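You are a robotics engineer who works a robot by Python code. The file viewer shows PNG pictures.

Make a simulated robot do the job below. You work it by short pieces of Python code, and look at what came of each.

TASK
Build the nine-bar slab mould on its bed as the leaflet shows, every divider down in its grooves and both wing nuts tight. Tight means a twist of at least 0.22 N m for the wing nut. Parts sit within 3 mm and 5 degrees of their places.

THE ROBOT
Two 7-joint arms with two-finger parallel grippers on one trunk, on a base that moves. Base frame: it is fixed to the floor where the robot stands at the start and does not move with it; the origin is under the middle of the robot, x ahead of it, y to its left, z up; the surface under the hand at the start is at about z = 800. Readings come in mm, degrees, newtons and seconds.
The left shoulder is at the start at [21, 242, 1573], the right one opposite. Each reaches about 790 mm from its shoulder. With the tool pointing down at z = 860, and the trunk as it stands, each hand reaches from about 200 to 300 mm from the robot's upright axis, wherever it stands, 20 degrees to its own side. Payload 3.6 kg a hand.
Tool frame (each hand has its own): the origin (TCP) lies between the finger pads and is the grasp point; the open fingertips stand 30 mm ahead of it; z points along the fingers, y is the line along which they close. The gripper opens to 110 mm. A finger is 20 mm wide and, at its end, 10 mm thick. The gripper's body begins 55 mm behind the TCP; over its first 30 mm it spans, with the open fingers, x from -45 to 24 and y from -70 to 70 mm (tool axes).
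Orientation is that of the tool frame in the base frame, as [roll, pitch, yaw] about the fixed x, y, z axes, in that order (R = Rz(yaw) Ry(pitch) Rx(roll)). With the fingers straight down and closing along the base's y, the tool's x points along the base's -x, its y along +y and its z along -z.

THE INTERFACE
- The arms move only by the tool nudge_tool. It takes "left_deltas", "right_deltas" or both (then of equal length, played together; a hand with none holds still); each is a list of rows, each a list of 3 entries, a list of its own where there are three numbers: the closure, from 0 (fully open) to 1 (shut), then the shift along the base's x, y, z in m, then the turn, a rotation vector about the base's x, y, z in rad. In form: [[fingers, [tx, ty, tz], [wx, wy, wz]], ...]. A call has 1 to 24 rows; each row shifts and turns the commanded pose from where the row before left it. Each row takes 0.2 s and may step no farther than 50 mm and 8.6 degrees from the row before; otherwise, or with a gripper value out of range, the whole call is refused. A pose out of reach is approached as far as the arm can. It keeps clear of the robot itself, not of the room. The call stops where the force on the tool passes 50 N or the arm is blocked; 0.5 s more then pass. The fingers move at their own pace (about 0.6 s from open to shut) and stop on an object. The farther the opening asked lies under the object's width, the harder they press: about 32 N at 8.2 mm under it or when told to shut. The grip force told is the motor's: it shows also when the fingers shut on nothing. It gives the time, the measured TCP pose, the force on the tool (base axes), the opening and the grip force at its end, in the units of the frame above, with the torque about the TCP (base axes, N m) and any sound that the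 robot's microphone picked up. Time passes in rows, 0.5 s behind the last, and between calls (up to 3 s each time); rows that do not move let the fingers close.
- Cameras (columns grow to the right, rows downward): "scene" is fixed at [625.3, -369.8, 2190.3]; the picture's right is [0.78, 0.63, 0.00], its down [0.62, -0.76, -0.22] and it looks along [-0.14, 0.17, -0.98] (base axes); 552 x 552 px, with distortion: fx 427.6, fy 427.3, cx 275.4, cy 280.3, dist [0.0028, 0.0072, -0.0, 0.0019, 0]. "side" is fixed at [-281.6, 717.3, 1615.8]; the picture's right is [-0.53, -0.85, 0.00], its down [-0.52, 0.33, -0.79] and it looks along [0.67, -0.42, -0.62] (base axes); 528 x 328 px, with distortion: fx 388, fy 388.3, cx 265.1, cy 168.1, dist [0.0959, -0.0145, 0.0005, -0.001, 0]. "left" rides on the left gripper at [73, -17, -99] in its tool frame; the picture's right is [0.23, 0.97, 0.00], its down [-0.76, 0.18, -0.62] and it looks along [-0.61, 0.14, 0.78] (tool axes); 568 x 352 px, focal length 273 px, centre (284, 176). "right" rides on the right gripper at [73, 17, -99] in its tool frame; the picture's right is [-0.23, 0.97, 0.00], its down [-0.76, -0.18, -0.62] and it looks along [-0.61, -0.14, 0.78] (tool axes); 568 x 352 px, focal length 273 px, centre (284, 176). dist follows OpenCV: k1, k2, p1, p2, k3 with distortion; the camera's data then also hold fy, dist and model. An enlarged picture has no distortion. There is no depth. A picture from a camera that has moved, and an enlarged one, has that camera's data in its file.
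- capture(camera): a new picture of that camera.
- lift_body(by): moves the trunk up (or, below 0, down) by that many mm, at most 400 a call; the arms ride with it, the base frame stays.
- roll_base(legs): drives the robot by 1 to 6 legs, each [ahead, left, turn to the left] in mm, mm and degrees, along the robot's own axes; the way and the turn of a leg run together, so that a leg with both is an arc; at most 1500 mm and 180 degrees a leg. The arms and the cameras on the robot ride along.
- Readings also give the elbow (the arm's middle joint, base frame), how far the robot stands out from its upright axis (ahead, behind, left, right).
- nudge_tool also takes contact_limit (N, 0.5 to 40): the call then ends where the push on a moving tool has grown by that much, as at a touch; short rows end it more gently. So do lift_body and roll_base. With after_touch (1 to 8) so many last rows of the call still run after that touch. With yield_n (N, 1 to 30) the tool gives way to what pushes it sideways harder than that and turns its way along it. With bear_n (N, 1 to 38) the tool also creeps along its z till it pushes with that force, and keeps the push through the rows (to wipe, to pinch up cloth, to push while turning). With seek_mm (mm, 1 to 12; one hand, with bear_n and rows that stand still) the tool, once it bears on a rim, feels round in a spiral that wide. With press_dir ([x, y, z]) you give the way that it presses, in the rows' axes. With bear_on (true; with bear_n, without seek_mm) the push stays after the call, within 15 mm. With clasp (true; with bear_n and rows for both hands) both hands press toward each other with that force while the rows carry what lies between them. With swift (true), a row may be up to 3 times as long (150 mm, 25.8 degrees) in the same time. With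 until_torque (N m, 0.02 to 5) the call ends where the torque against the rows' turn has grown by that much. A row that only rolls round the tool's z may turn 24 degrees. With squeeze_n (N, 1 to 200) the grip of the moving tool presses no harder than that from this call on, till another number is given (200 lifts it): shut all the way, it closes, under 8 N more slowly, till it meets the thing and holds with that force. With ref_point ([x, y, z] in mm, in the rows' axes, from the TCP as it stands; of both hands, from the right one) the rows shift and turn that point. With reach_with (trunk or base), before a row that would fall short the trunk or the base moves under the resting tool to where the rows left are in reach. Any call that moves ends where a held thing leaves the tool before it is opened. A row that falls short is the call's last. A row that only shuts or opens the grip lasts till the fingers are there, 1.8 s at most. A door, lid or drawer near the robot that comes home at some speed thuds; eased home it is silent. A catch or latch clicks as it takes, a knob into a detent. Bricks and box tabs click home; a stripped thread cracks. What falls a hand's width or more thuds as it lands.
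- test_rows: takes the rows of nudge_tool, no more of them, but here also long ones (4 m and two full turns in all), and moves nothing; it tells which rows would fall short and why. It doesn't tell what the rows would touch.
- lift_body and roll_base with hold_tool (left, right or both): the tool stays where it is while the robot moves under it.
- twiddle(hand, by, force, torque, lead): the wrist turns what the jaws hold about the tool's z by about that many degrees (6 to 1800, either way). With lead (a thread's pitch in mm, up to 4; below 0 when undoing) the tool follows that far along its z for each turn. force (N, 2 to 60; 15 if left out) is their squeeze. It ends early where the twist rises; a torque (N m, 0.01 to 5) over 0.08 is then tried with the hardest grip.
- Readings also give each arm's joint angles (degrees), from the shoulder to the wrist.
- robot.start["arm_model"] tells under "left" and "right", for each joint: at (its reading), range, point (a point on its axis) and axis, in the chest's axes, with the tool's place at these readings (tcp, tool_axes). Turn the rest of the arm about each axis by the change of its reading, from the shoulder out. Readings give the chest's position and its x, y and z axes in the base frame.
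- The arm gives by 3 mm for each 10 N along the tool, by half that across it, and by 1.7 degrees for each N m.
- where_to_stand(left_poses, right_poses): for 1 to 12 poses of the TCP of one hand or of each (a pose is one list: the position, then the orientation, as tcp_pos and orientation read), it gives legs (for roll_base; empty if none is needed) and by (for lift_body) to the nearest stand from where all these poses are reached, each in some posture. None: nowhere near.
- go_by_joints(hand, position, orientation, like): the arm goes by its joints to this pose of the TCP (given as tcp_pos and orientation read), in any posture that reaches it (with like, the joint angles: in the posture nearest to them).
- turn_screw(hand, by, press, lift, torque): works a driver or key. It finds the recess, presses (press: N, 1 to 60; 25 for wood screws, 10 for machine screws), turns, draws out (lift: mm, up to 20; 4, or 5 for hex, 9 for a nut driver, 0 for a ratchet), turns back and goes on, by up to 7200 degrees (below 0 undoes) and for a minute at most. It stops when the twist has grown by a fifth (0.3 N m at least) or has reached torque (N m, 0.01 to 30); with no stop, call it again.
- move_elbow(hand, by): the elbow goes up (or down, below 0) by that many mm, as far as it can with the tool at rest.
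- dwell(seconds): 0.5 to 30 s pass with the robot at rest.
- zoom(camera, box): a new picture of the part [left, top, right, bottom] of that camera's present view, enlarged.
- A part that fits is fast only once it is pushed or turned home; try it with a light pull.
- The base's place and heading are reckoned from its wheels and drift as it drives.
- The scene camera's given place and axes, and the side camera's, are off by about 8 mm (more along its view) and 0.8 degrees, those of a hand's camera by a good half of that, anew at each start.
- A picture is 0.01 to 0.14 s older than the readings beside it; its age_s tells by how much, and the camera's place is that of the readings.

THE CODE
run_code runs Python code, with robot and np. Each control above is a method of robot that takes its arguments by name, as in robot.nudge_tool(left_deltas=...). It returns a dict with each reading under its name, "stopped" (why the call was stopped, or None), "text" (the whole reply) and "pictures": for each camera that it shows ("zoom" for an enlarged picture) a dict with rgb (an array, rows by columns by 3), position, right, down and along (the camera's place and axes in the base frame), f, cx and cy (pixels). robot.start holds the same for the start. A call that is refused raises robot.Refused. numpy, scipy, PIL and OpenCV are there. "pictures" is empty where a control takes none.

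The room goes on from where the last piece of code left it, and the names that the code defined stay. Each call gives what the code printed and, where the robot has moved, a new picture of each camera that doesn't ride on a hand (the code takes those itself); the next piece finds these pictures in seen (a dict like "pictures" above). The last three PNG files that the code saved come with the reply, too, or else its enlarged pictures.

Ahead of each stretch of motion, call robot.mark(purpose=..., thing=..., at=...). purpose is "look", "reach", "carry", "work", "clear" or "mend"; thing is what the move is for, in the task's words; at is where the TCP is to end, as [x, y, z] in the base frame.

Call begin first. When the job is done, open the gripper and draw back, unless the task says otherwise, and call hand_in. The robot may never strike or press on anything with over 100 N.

Request:
begin()

```text
The code runs in /workdir/runs/start0.
clock: 0.0
left_tcp_pos: [349.4, 10.0, 1171.5]
left_orientation: [180.0, -0.1, -179.9]
left_force: [-0.3, -0.1, -0.3]
left_torque: [0.02, 0.04, -0.03]
left_finger_gap: 110.1
left_grasp_force: 0.0
left_joint angles: [49.6, 13.1, -80.4, 93.7, 87.0, -111.3, 112.9]
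left_elbow: [261.4, 283.7, 1377.0]
right_tcp_pos: [369.2, -299.7, 1083.3]
right_orientation: [180.0, 0.0, -180.0]
right_force: [0.9, 0.1, 0.4]
right_torque: [0.0, -0.02, -0.03]
right_finger_gap: 110.1
right_grasp_force: 0.1
right_joint angles: [7.8, -5.7, 16.7, 91.2, 131.6, 119.7, 122.4]
right_elbow: [89.0, -219.1, 1268.6]
trunk travel left (down, up): [-686.0, 77.0]
robot x, y, heading: [-2.5, 0.9, -0.0]
stands out: [427.0, 278.0, 345.0, 369.0]
chest position: [1.3, -0.1, 1572.9]
chest axes: [[1.0, 0.0, -0.0019], [0.0, 1.0, 0.0001], [0.0019, -0.0001, 1.0]]
at 0 s; pictures: scene, side
```

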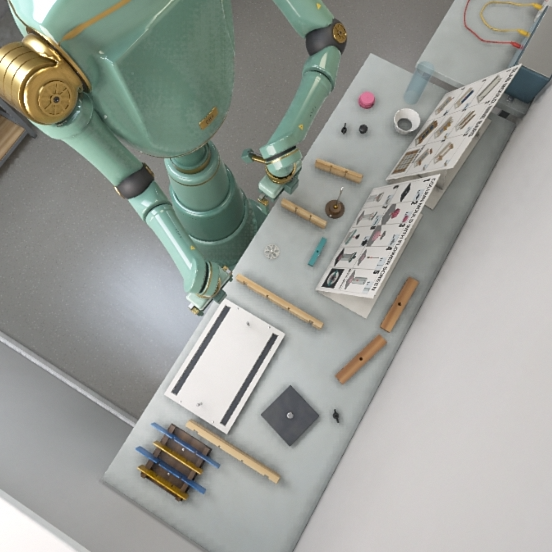

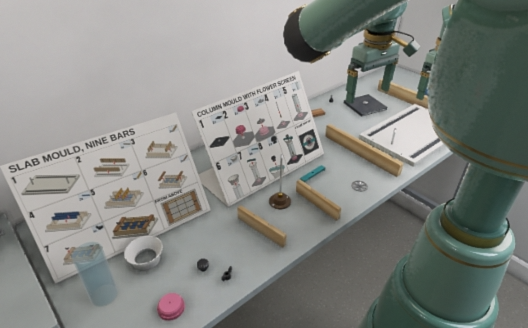

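```python
from PIL import Image
import cv2
def sv(p,name):
    Image.fromarray(p['rgb']).save(name)
r=robot.zoom(camera='side',box=[0,105,220,290])
print(r['text'])
p=r['pictures']['zoom']; print(p['rgb'].shape); sv(p,'a.png')
print(robot.start.keys())
print(robot.start['arm_model'])
```

```text
1.79 times; it has an f, cx and cy of its own
(328, 528, 3)
dict_keys(['stopped', 'text', 'clock', 'left_tcp_pos', 'left_orientation', 'left_force', 'left_torque', 'left_finger_gap', 'left_grasp_force', 'left_joint angles', 'left_elbow', 'right_tcp_pos', 'right_orientation', 'right_force', 'right_torque', 'right_finger_gap', 'right_grasp_force', 'right_joint angles', 'right_elbow', 'trunk travel left (down, up)', 'robot x, y, heading', 'stands out', 'chest position', 'chest axes', 'pictures', 'arm_model'])
{'left': {'at': [49.59, 13.15, -80.42, 93.71, 86.98, -111.32, 112.94], 'range': [[-66.0, 170.0], [-23.0, 147.0], [-147.0, 147.0], [2.0, 144.0], [-164.0, 164.0], [-164.0, 164.0], [-172.0, 172.0]], 'point': [[19.5, 173.8, 0.2], [19.5, 241.8, 0.2], [88.9, 263.1, -58.8], [259.0, 284.8, -197.2], [302.3, 199.9, -213.5], [347.4, 9.4, -209.2], [347.5, 9.4, -264.2]], 'axis': [[0.0, -1.0, 0.0001], [0.6481, 0.0, 0.7616], [-0.7416, -0.2274, 0.6311], [-0.6102, -0.1621, -0.7755], [-0.2301, 0.9729, -0.0223], [-0.7985, 0.3367, 0.499], [-0.0016, -0.0005, 1.0]], 'slides': [False, False, False, False, False, False, False], 'tcp': [347.7, 9.5, -399.2], 'tool_axes': [[-1.0, -0.0007, -0.0016], [-0.0007, 1.0, 0.0005], [0.0016, 0.0005, -1.0]]}, 'right': {'at': [7.82, -5.7, 16.68, 91.19, 131.61, 119.66, 122.45], 'range': [[-66.0, 170.0], [-23.0, 147.0], [-147.0, 147.0], [2.0, 144.0], [-164.0, 164.0], [-164.0, 164.0], [-172.0, 172.0]], 'point': [[19.5, -173.6, 0.3], [19.5, -241.6, 0.3], [32.2, -232.3,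 -92.0], [89.6, -219.0, -304.3], [181.7, -242.8, -321.7], [367.7, -299.1, -297.6], [367.8, -299.1, -352.6]], 'axis': [[0.0, -1.0, 0.0001], [-0.9907, 0.0, -0.1364], [0.1357, 0.0993, -0.9858], [-0.2714, -0.9532, -0.1334], [0.9498, -0.2877, 0.1229], [0.7318, 0.4647, -0.4985], [0.0022, 0.0002, -1.0]], 'slides': [False, False, False, False, False, False, False], 'tcp': [368.1, -299.1, -487.6], 'tool_axes': [[-1.0, 0.0, -0.0022], [0.0, 1.0, 0.0002], [0.0022, 0.0002, -1.0]]}}
at 0 s; pictures: a.png
```

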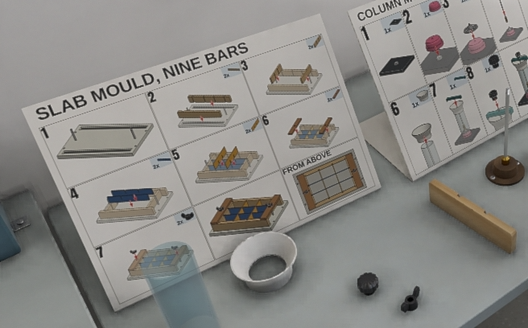

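```python
def zm(cam,box,name=None,scale=2):
    r=robot.zoom(camera=cam,box=box); p=r['pictures']['zoom']
    if name:
        im=Image.fromarray(p['rgb']); im=im.resize((int(im.width*scale),int(im.height*scale)),Image.LANCZOS); im.save(name)
    return p
zm('side',[10,150,98,205],'a.png')
zm('side',[65,135,153,190],'b.png')
zm('side',[120,120,208,175],'c.png')
```

```text
at 0 s; pictures: a.png, b.png, c.png
```

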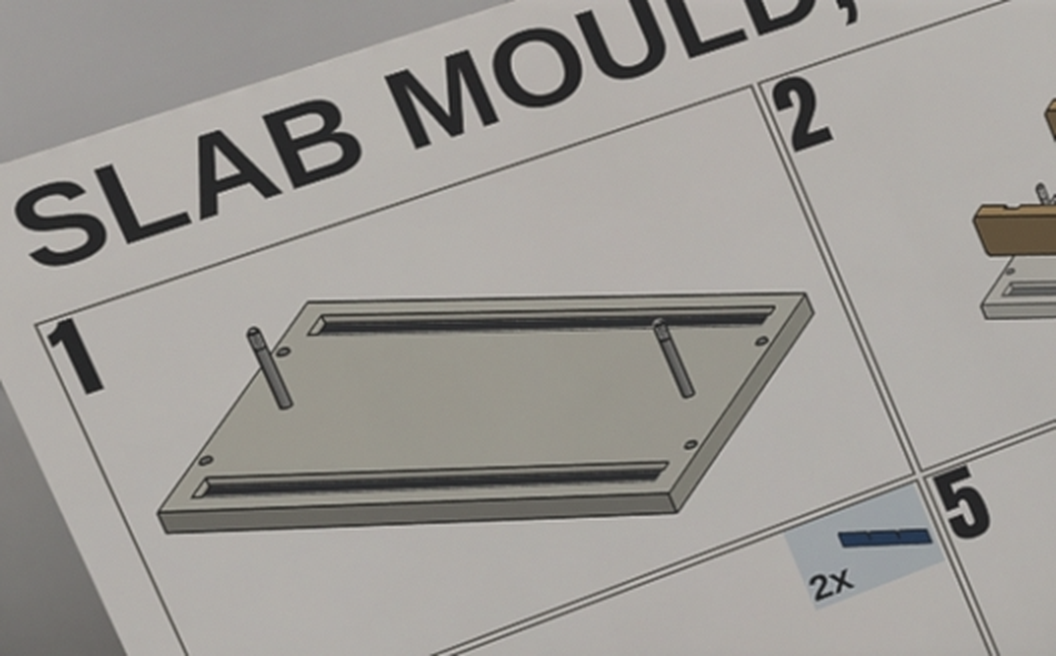

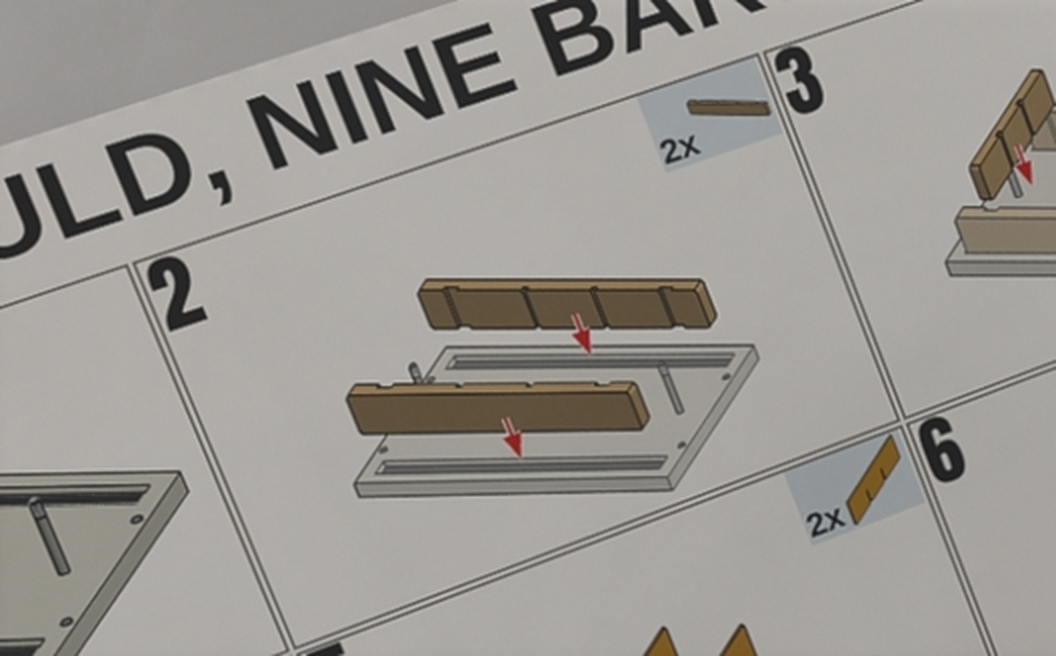

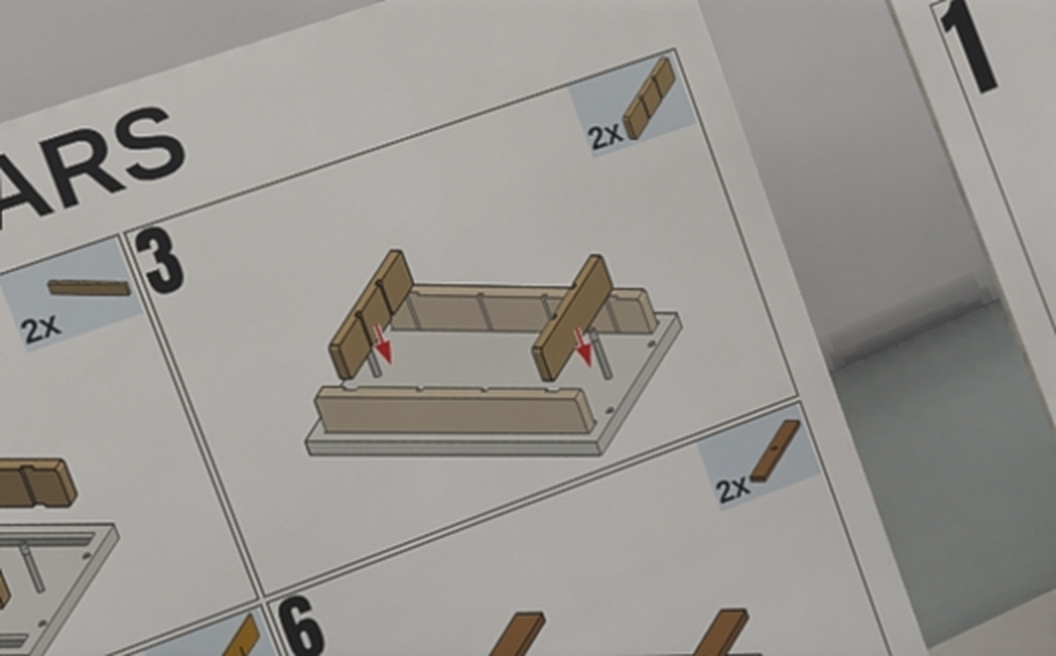

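```python
zm('side',[20,185,108,240],'a.png')
zm('side',[75,170,163,225],'b.png')
zm('side',[130,150,218,205],'c.png')
```

```text
at 0 s; pictures: a.png, b.png, c.png
```

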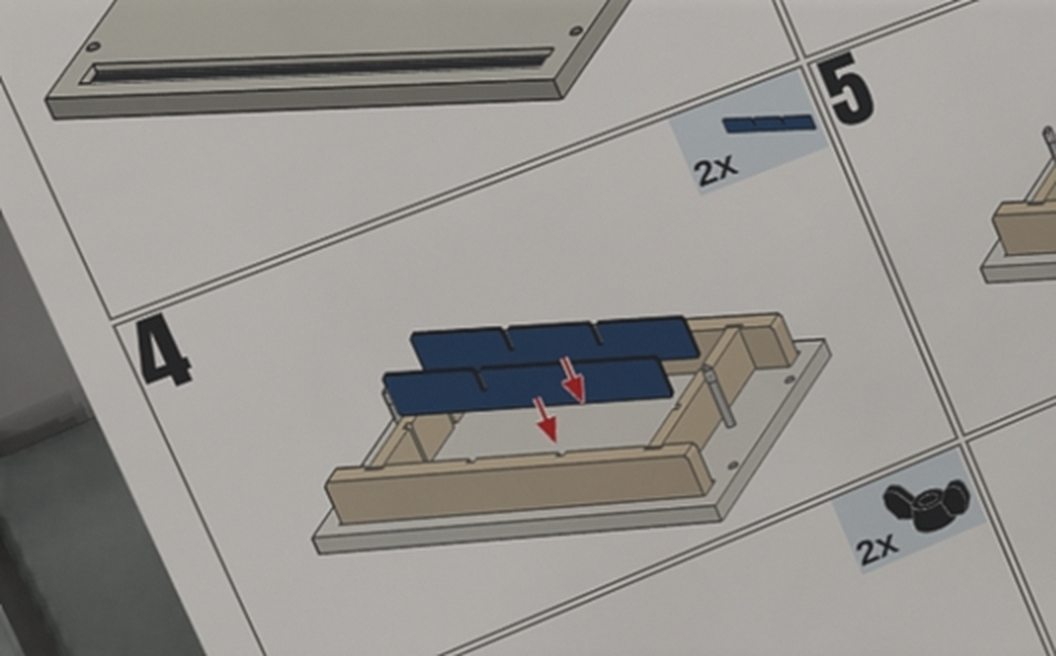

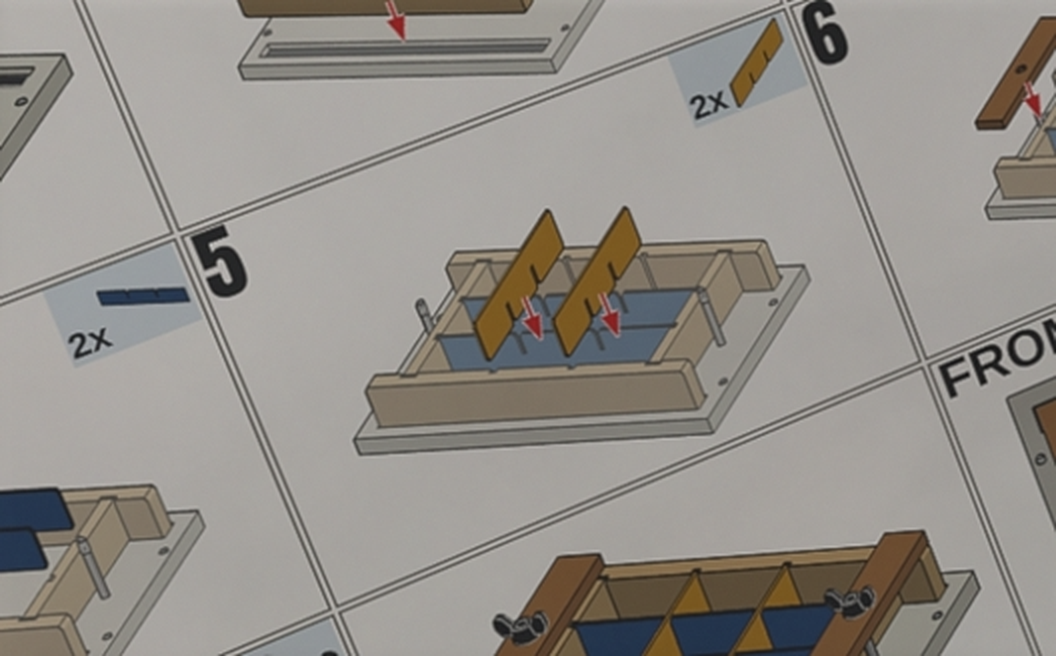

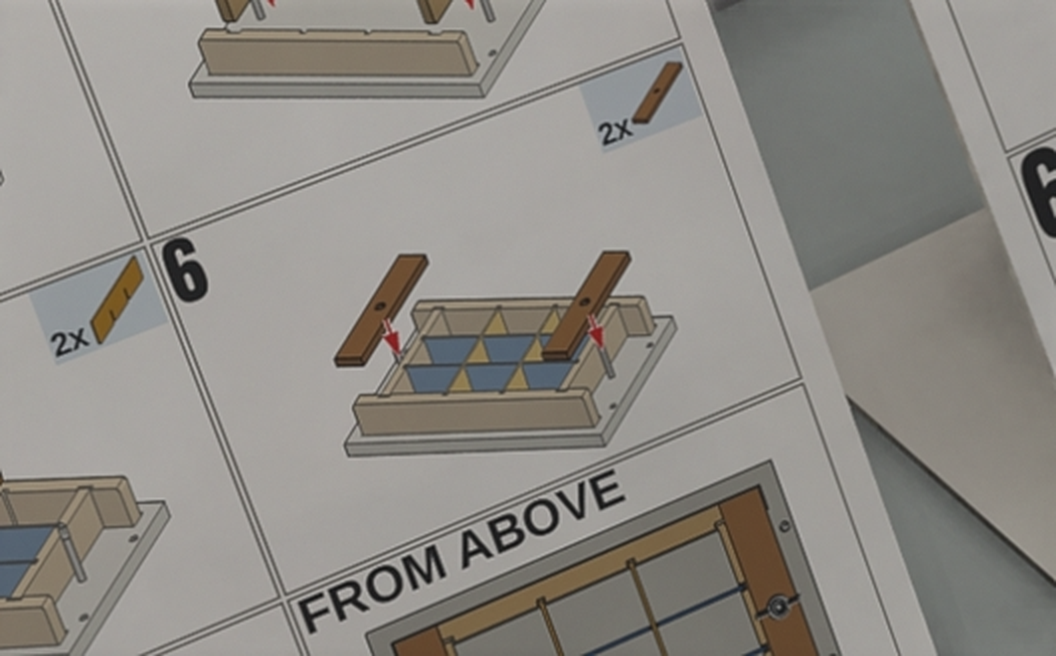

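```python
zm('side',[35,215,123,270],'a.png')
zm('side',[90,200,178,255],'b.png')
zm('side',[135,180,223,235],'c.png')
```

```text
at 0 s; pictures: a.png, b.png, c.png
```

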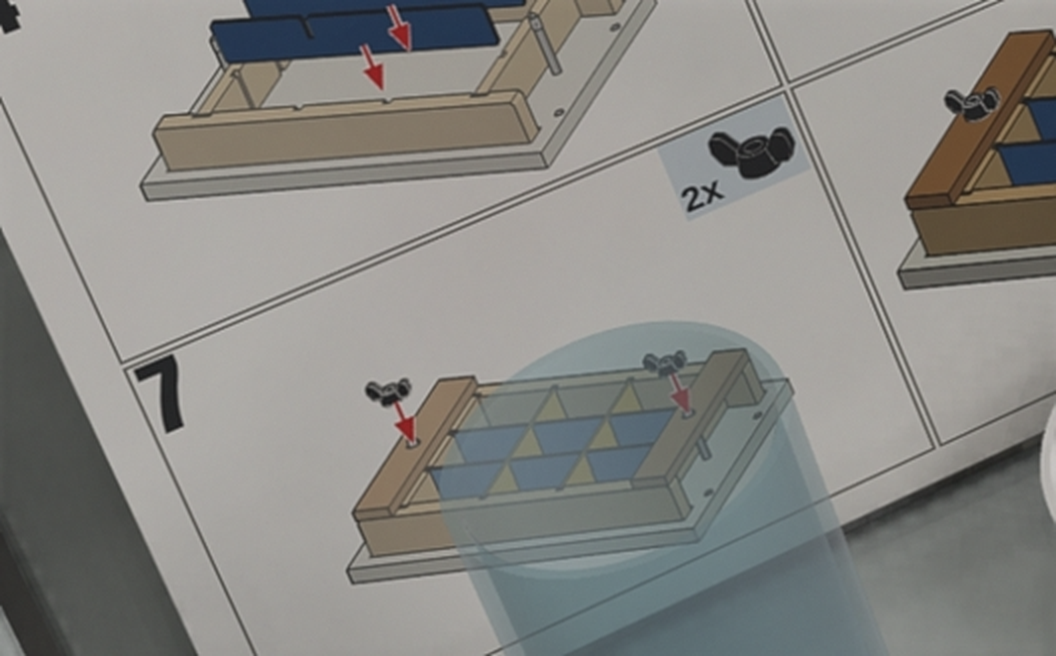

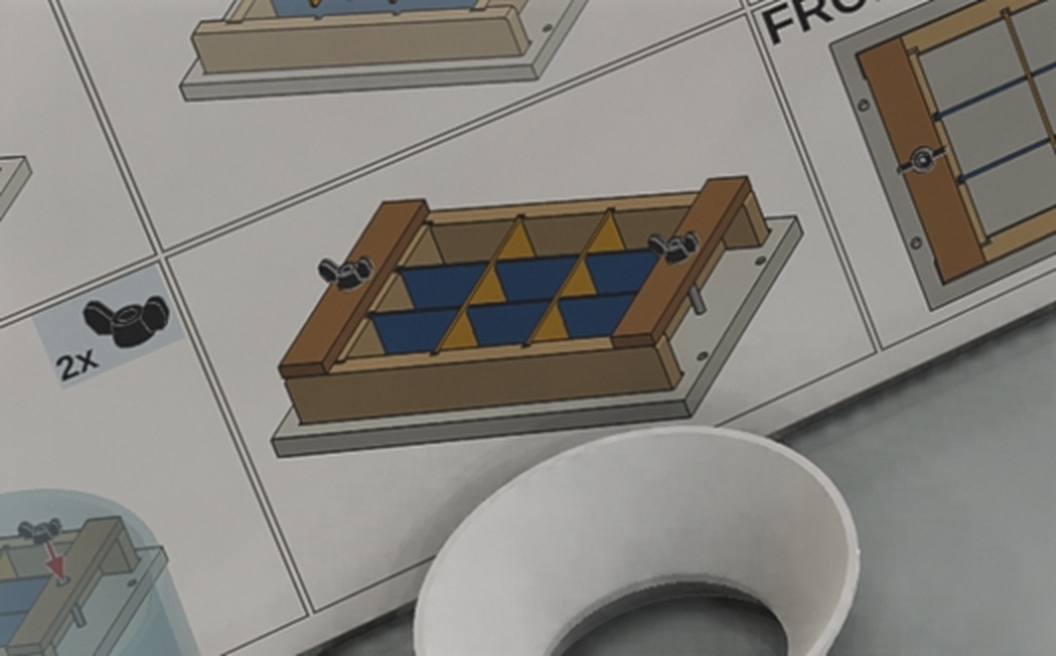

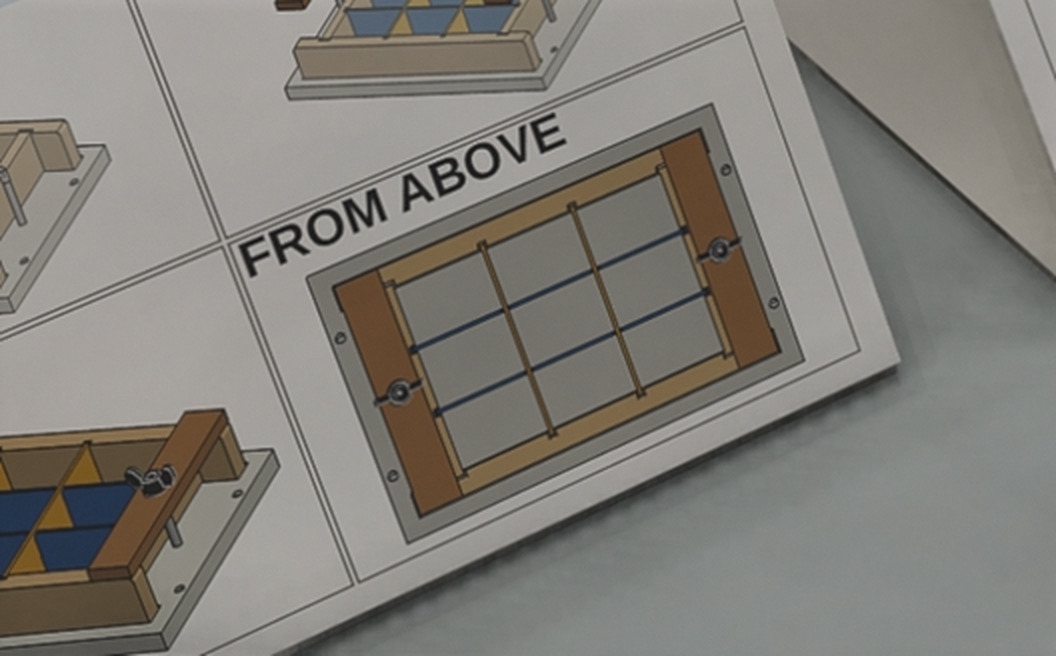

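```python
zm('scene',[110,260,370,520],'a.png',2)
zm('scene',[125,405,235,515],'b.png',2)
zm('scene',[155,295,305,445],'c.png',2)
```

```text
at 0 s; pictures: a.png, b.png, c.png
```

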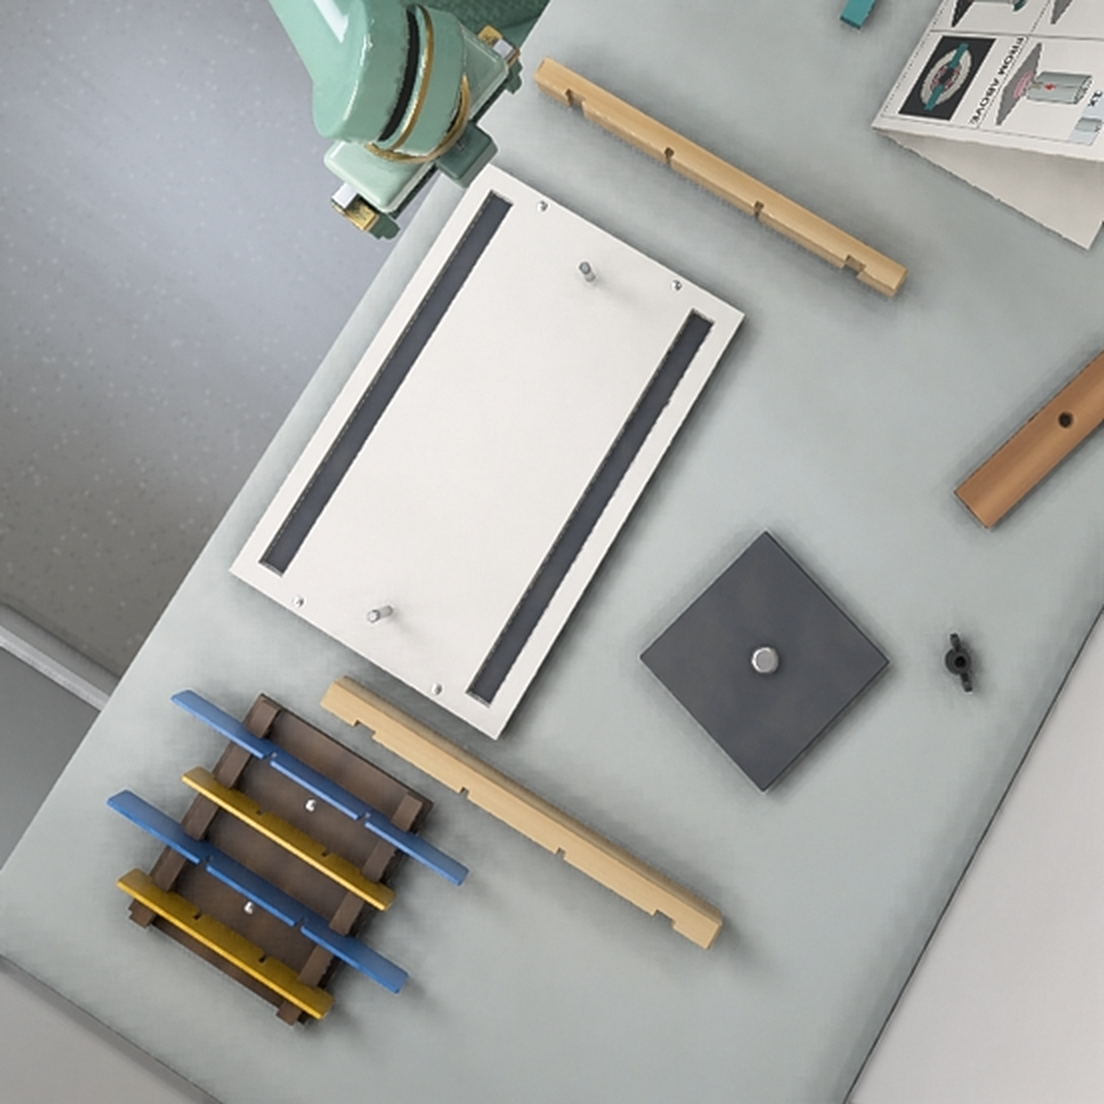

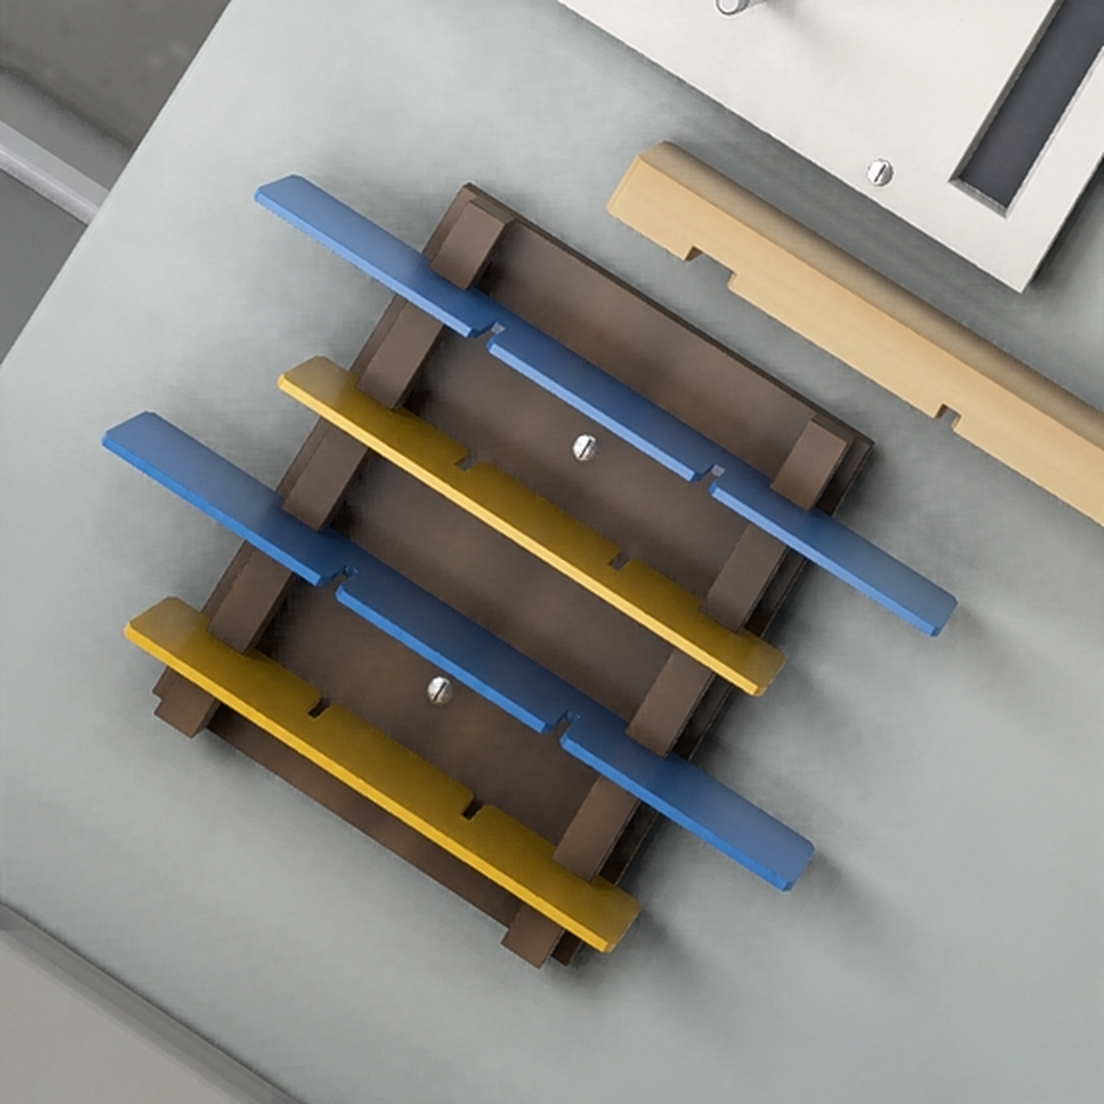

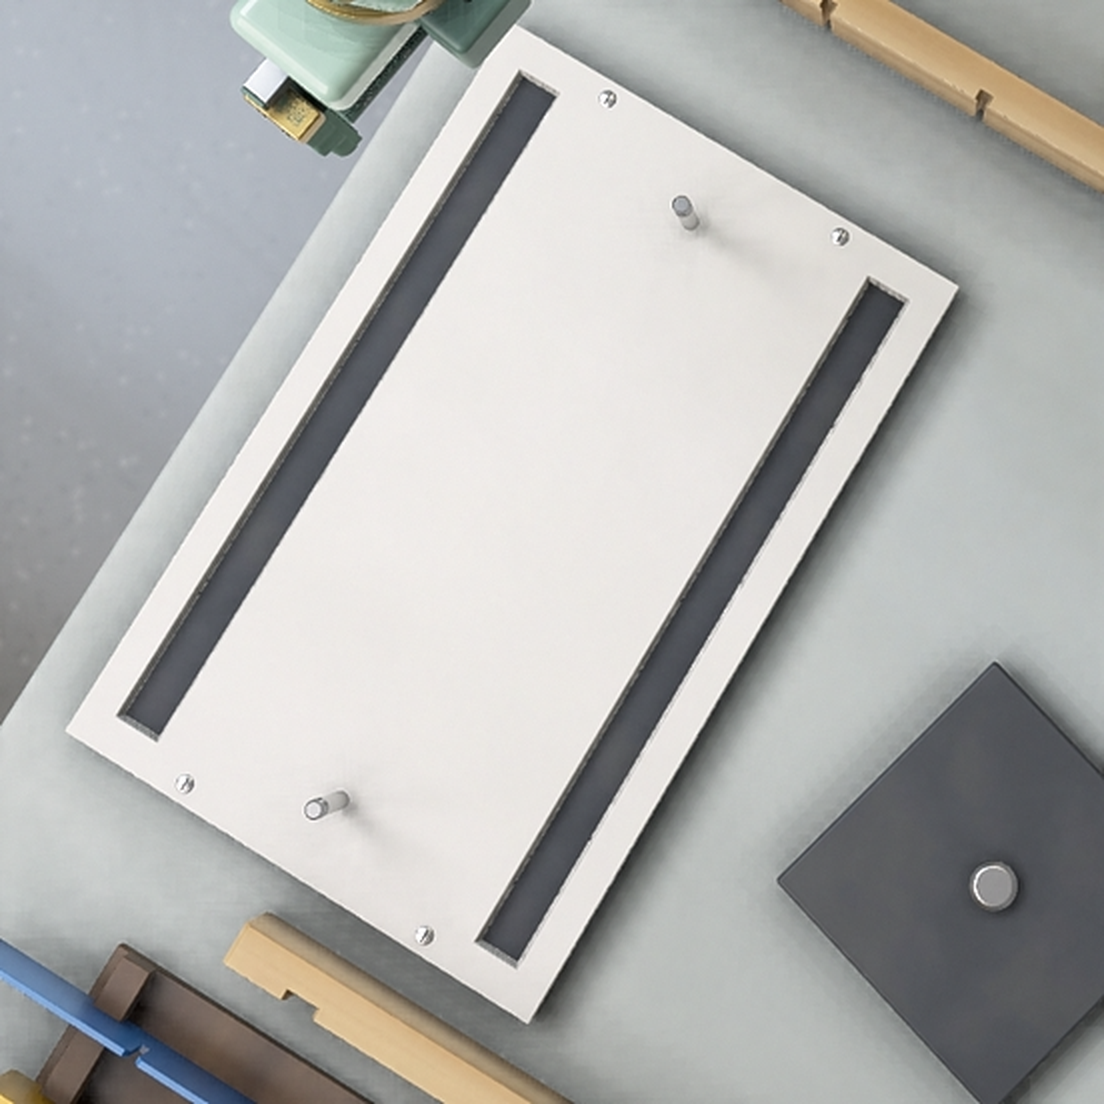

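```python
zm('scene',[250,130,390,270],'a.png',2)
zm('scene',[300,270,460,430],'b.png',2)
zm('scene',[320,65,430,175],'c.png',2)
```

```text
at 0 s; pictures: a.png, b.png, c.png
```

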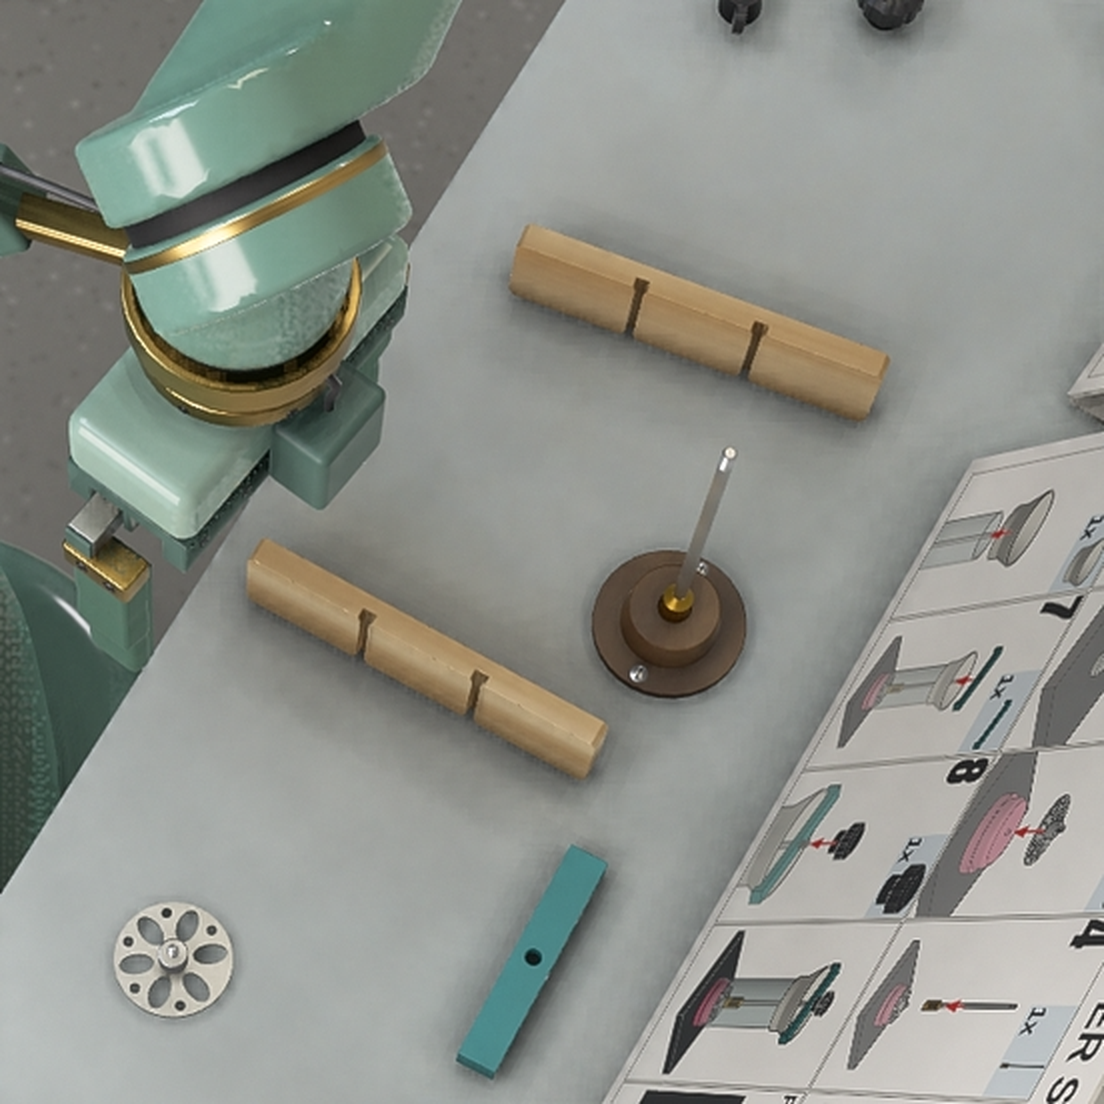

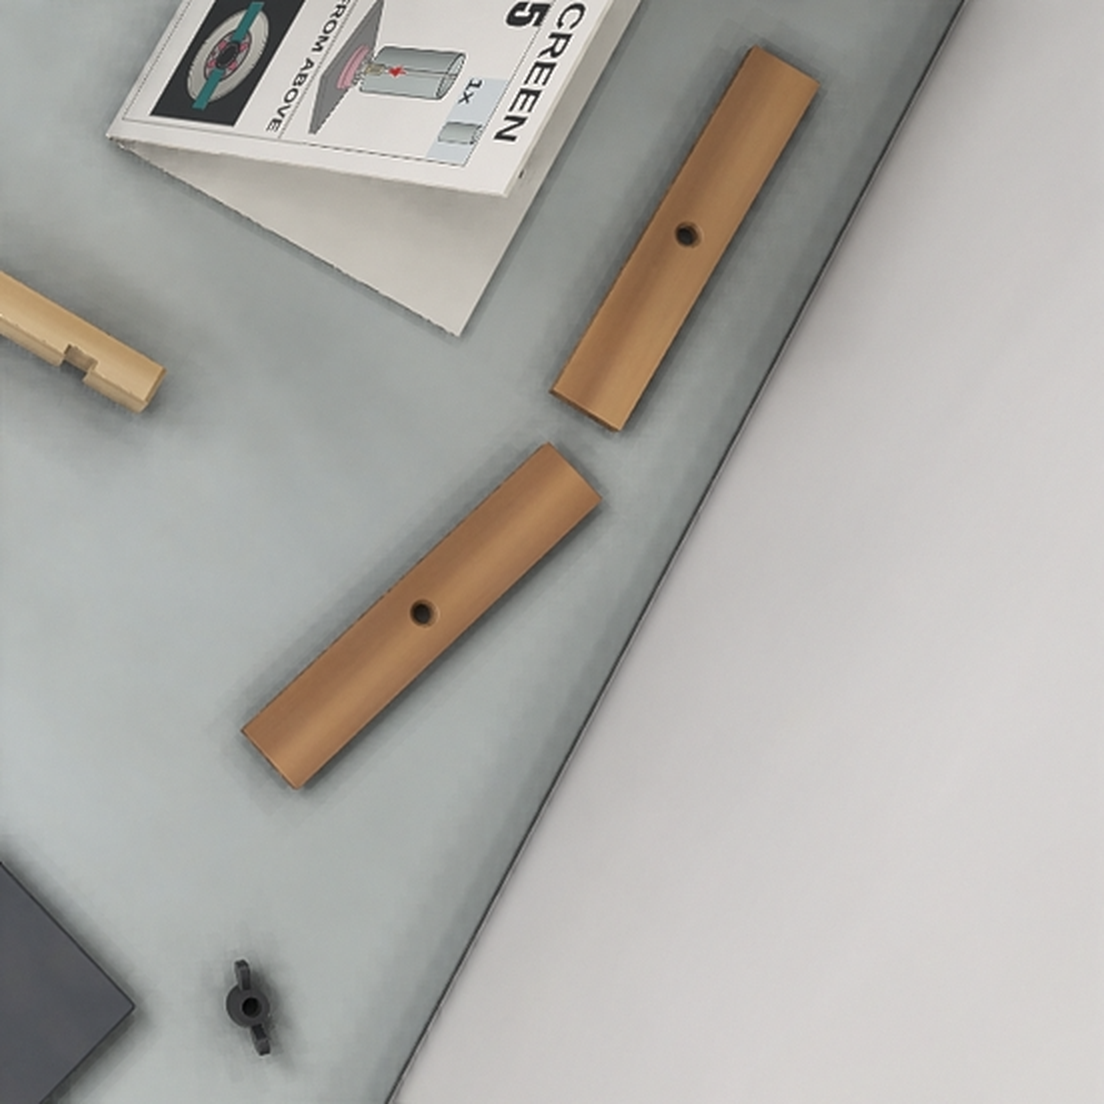

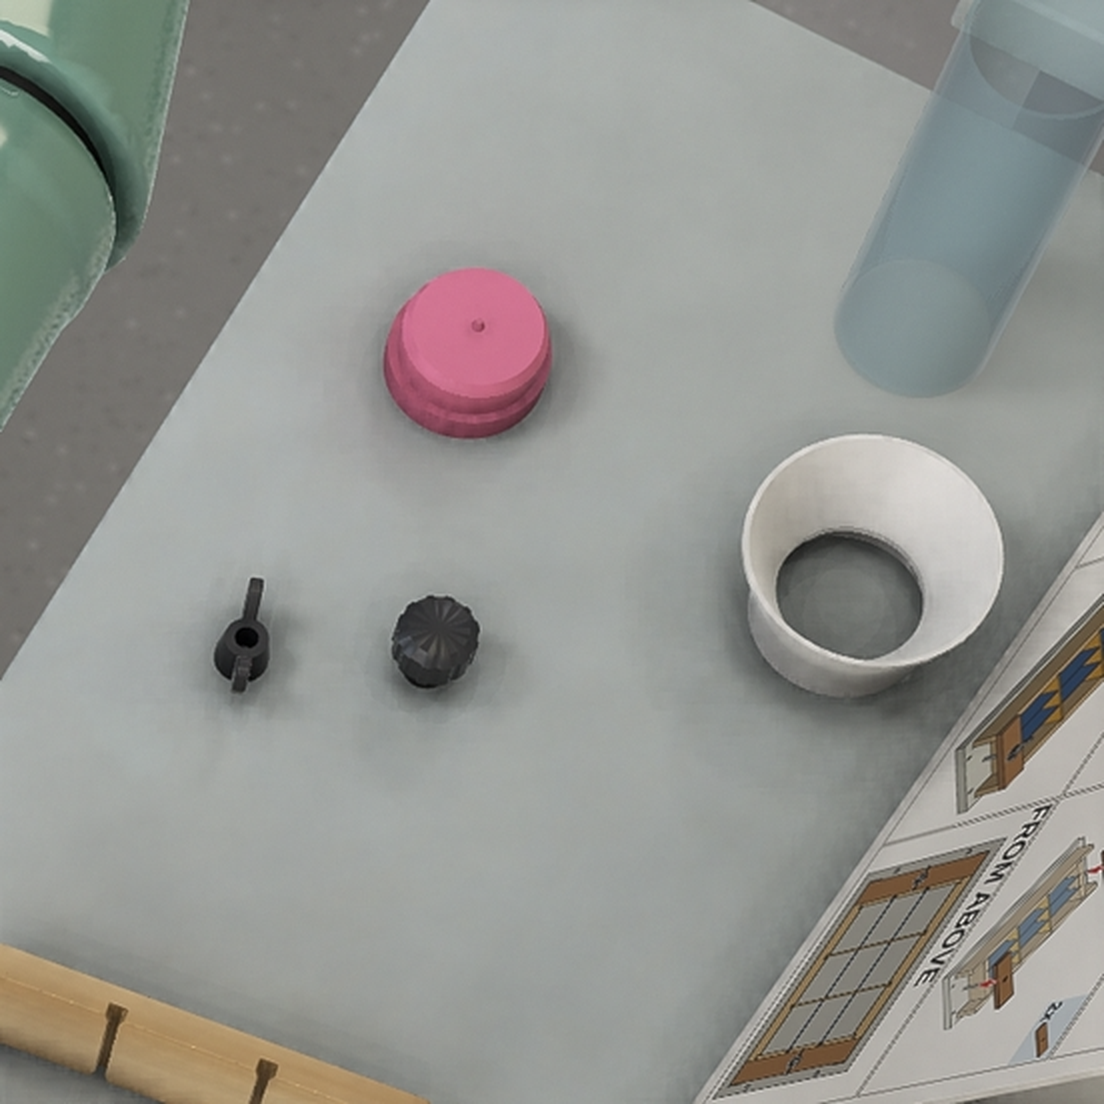

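```python
def cap(cam,name=None,scale=2):
    r=robot.capture(camera=cam); p=r['pictures'][cam]
    if name:
        im=Image.fromarray(p['rgb']); im=im.resize((int(im.width*scale),int(im.height*scale)),Image.LANCZOS); im.save(name)
    return p
pl0=cap('left','a.png'); pr0=cap('right','b.png')
for p in (pl0,pr0,robot.start['pictures']['scene'],robot.start['pictures']['side']):
    print({k:v for k,v in p.items() if k!='rgb'})
p=zm('side',[310,70,460,175],'c.png');print({k:v for k,v in p.items() if k!='rgb'})
```

```text
{'position': array([ 276.2,  -10. , 1270.7]), 'right': array([-0.2291,  0.9734,  0.0012]), 'down': array([0.7608, 0.1784, 0.624 ]), 'along': array([ 0.6072,  0.1439, -0.7814]), 'f': 273.0, 'cx': 284.0, 'cy': 176.0, 'age_s': 0.045}
{'position': array([ 296.3, -282.5, 1184.1]), 'right': array([2.277e-01, 9.737e-01, 2.000e-04]), 'down': array([ 0.7613, -0.1782,  0.6234]), 'along': array([ 0.6071, -0.1418, -0.7818]), 'f': 273.0, 'cx': 284.0, 'cy': 176.0, 'age_s': 0.02}
{'position': array([ 625.3, -369.8, 2190.3]), 'right': array([0.7759, 0.6308, 0.    ]), 'down': array([ 0.6157, -0.7573, -0.2177]), 'along': array([-0.1373,  0.1689, -0.976 ]), 'f': 427.6, 'cx': 275.4, 'cy': 280.3, 'fy': 427.3, 'dist': array([ 0.0028,  0.0072, -0.    ,  0.0019,  0.    ]), 'model': 'radial', 'age_s': 0.022}
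{'position': array([-281.6,  717.3, 1615.8]), 'right': array([-0.5339, -0.8455,  0.    ]), 'down': array([-0.5202,  0.3285, -0.7884]), 'along': array([ 0.6666, -0.421 , -0.6152]), 'f': 388.0, 'cx': 265.1, 'cy': 168.1, 'fy': 388.3, 'dist': array([ 0.0959, -0.0145,  0.0005, -0.001 ,  0.    ]), 'model': 'radial', 'age_s': 0.038}
{'position': array([-281.6,  717.3, 1615.8]), 'right': array([-0.5339, -0.8455,  0.    ]), 'down': array([-0.5202,  0.3285, -0.7884]), 'along': array([ 0.6666, -0.421 , -0.6152]), 'f': 1221.5, 'cx': -106.8, 'cy': 306.5, 'age_s': 0.038}
at 0 s; pictures: a.png, b.png, c.png
```

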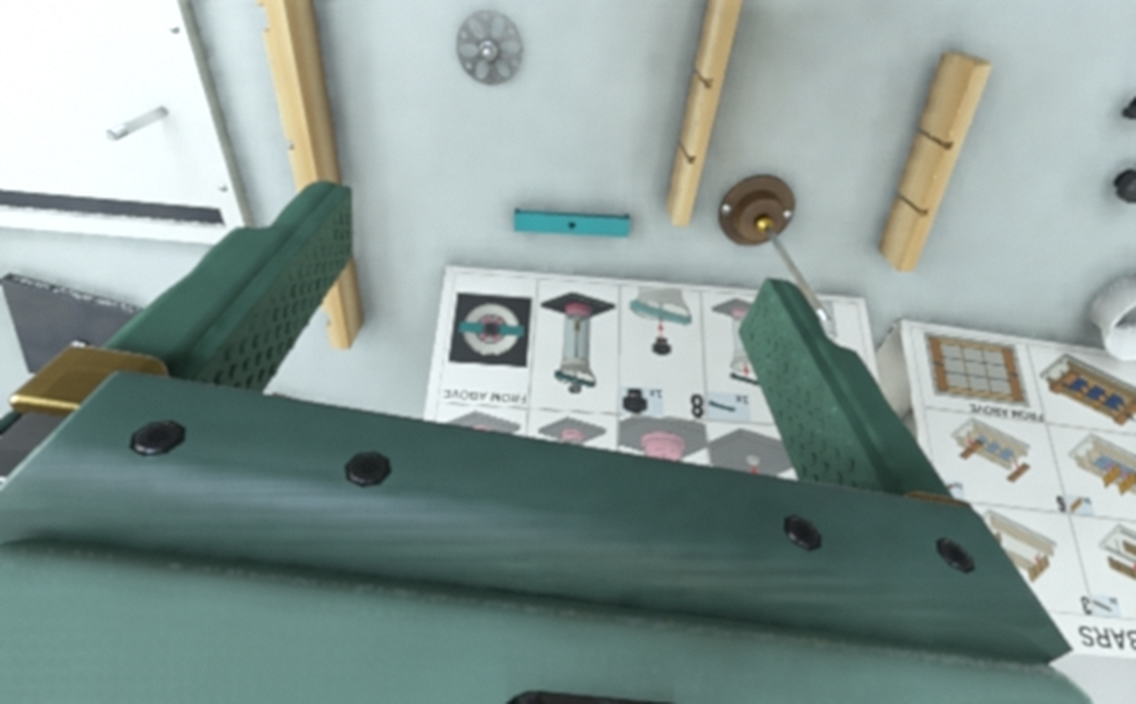

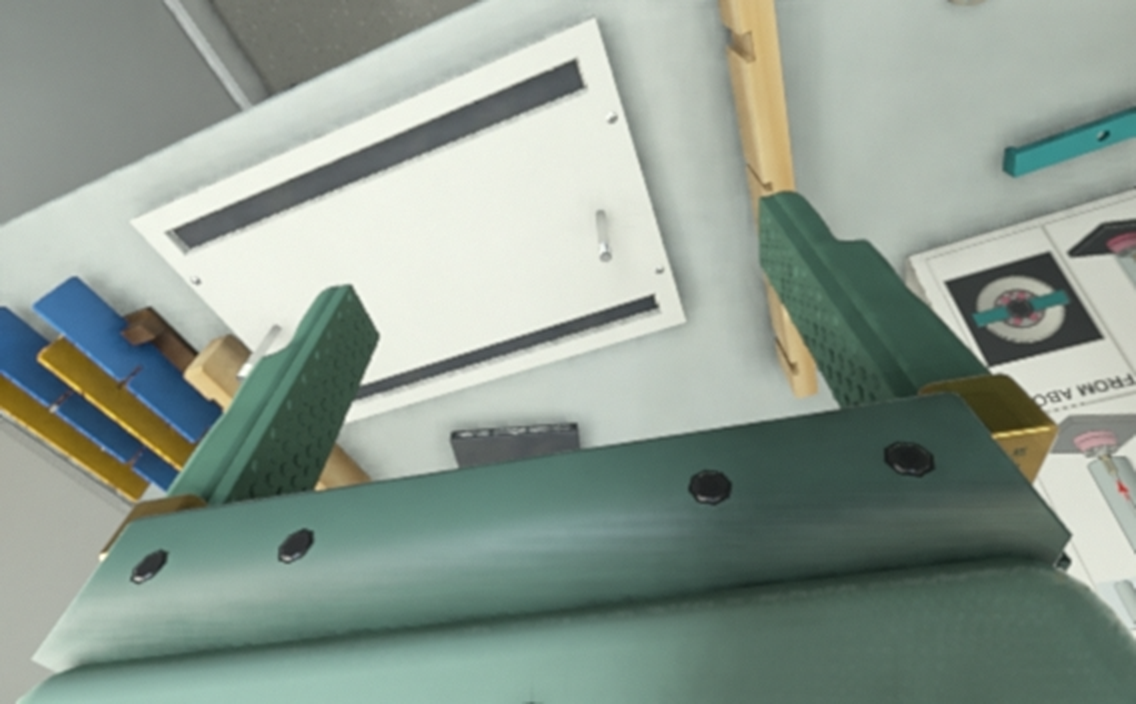

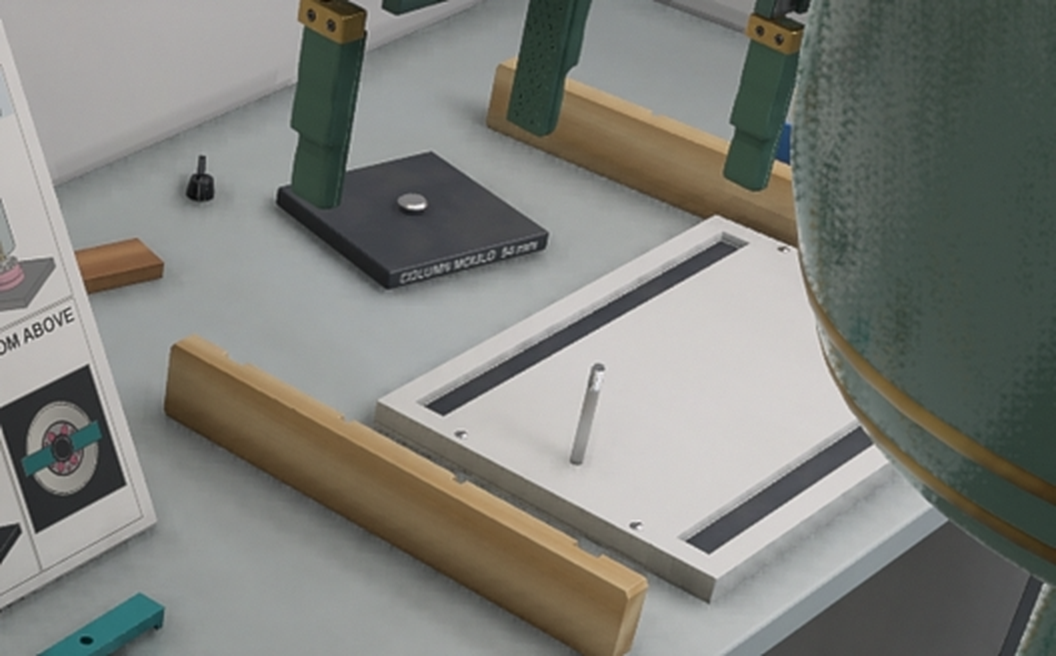

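```python
from scipy.spatial.transform import Rotation as Rot
np.set_printoptions(precision=2,suppress=True,linewidth=160)
def ray(p,u,v,s=1):
    u=u/s;v=v/s
    x=(u-p['cx'])/p['f'];y=(v-p['cy'])/p.get('fy',p['f'])
    if 'dist' in p:
        xy=cv2.undistortPoints(np.array([[[x,y]]],float),np.eye(3),np.array(p['dist'],float))[0,0];x,y=xy
    d=x*p['right']+y*p['down']+p['along']
    return np.array(p['position'],float),d/np.linalg.norm(d)
def hit(p,u,v,z,s=2):
    o,d=ray(p,u,v,s); return o+d*(z-o[2])/d[2]
def tri(rays):
    A=np.zeros((3,3));b=np.zeros(3)
    for o,d in rays:
        M=np.eye(3)-np.outer(d,d);A+=M;b+=M@o
    X=np.linalg.solve(A,b)
    return X,[round(float(np.linalg.norm(np.cross(X-o,d))),1) for o,d in rays]
def proj(p,X,s=1):
    X=np.atleast_2d(X)-p['position']
    z=X@p['along']
    return np.stack([(X@p['right']/z*p['f']+p['cx'])*s,(X@p['down']/z*p['f']+p['cy'])*s],-1)
S={}
S['all']=zm('scene',[110,260,370,520]);S['rack']=zm('scene',[125,405,235,515]);S['bed']=zm('scene',[155,295,305,445])
S['ends']=zm('scene',[250,130,390,270]);S['bars']=zm('scene',[300,270,460,430]);S['nut']=zm('scene',[320,65,430,175])
S['sideb']=zm('side',[310,70,460,175])
# bed corners
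print('far-left corner',tri([ray(S['bed'],958,287,2),ray(S['sideb'],376,401,2),ray(pr0,686,321,2),ray(pl0,250,228,2)]))
print('near-left corner',tri([ray(S['bed'],518,26,2),ray(S['sideb'],713,580,2),ray(pr0,594,18,2)]))
print('far-right corner',tri([ray(S['bed'],529,1023,2),ray(S['sideb'],718,214,2)]))
print('near-right corner',tri([ray(S['bed'],66,730,2),ray(pr0,131,219,2)]))
print('stud L top',tri([ray(S['bed'],681,205,2),ray(S['sideb'],598,366,2),ray(pr0,605,256,2),ray(pl0,111,135,2)]))
print('stud L base',tri([ray(S['bed'],690,223,2),ray(S['sideb'],577,461,2),ray(pr0,601,214,2),ray(pl0,165,111,2)]))
print('wall A top far end',tri([ray(S['all'],902,274,2),ray(S['sideb'],182,342,2),ray(pr0,805,394,2),ray(pl0,341,347,2)]))
for n,(k,u,v,z) in dict(wA0=('all',542,66,855),wA1=('all',902,274,855),wB0=('all',326,697,855),wB1=('all',712,938,855),
   e1a=('ends',258,551,850),e1b=('ends',603,738,850),e2a=('ends',523,236,850),e2b=('ends',886,363,850),
   bar1=('bars',422,612,812),bar2=('bars',686,235,812),nut1=('bars',250,1007,815),nut2=('nut',246,637,815),
   b1a=('rack',256,197,850),b1b=('rack',935,634,850),y1a=('rack',281,381,850),y1b=('rack',761,692,850),b2a=('rack',105,440,850),b2b=('rack',787,887,850),y2a=('rack',127,632,850),y2b=('rack',608,948,850),
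   leafA=('bars',107,135,800),leafB=('bars',460,335,800),tbl0=('all',0,870,800),tbl1=('all',540,20,800),back0=('bars',390,1100,800),back1=('bars',965,0,800)).items():
    print(n,hit(S[k],u,v,z))
```

```text
far-left corner (array([ 569.63, -245.44,  810.38]), [3.9, 6.1, 5.8, 9.1])
near-left corner (array([ 344.81, -279.27,  809.93]), [3.5, 2.5, 1.2])
far-right corner (array([ 621.06, -597.79,  813.79]), [1.2, 1.2])
near-right corner (array([ 391.5 , -632.95,  811.55]), [0.4, 0.4])
stud L top (array([ 463.66, -297.21,  877.3 ]), [6.2, 2.0, 0.9, 4.3])
stud L base (array([ 463.91, -297.13,  813.07]), [6.6, 0.8, 1.5, 5.2])
wall A top far end (array([ 647.3 , -153.82,  846.09]), [6.6, 4.2, 5.7, 4.1])
wA0 [ 333.1  -203.01  855.  ]
wA1 [ 640.61 -155.91  855.  ]
wB0 [ 509.09 -645.69  855.  ]
wB1 [ 817.87 -596.68  855.  ]
e1a [281.09  91.76 850.  ]
e1b [446.23 117.8  850.  ]
e2a [278.51 278.43 850.  ]
e2b [436.65 329.9  850.  ]
bar1 [ 802.53 -158.02  812.  ]
bar2 [794.62  61.64 812.  ]
nut1 [ 846.16 -346.19  815.  ]
nut2 [272.05 454.71 815.  ]
b1a [ 425.52 -716.21  850.  ]
b1b [ 661.92 -680.62  850.  ]
y1a [ 466.47 -749.65  850.  ]
y1b [ 632.92 -724.49  850.  ]
b2a [ 437.4  -794.44  850.  ]
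b2b [ 673.29 -759.1   850.  ]
y2a [ 478.59 -828.96  850.  ]
y2b [ 644.02 -803.75  850.  ]
leafA [551.96 -70.43 800.  ]
leafB [740.97 -41.16 800.  ]
tbl0 [ 401.81 -892.53  800.  ]
tbl1 [ 295.68 -168.58  800.  ]
back0 [ 921.42 -338.07  800.  ]
back1 [833.99 244.97 800.  ]
at 0 s; pictures: 025_zoom.png, 026_zoom.png, 027_zoom.png
```

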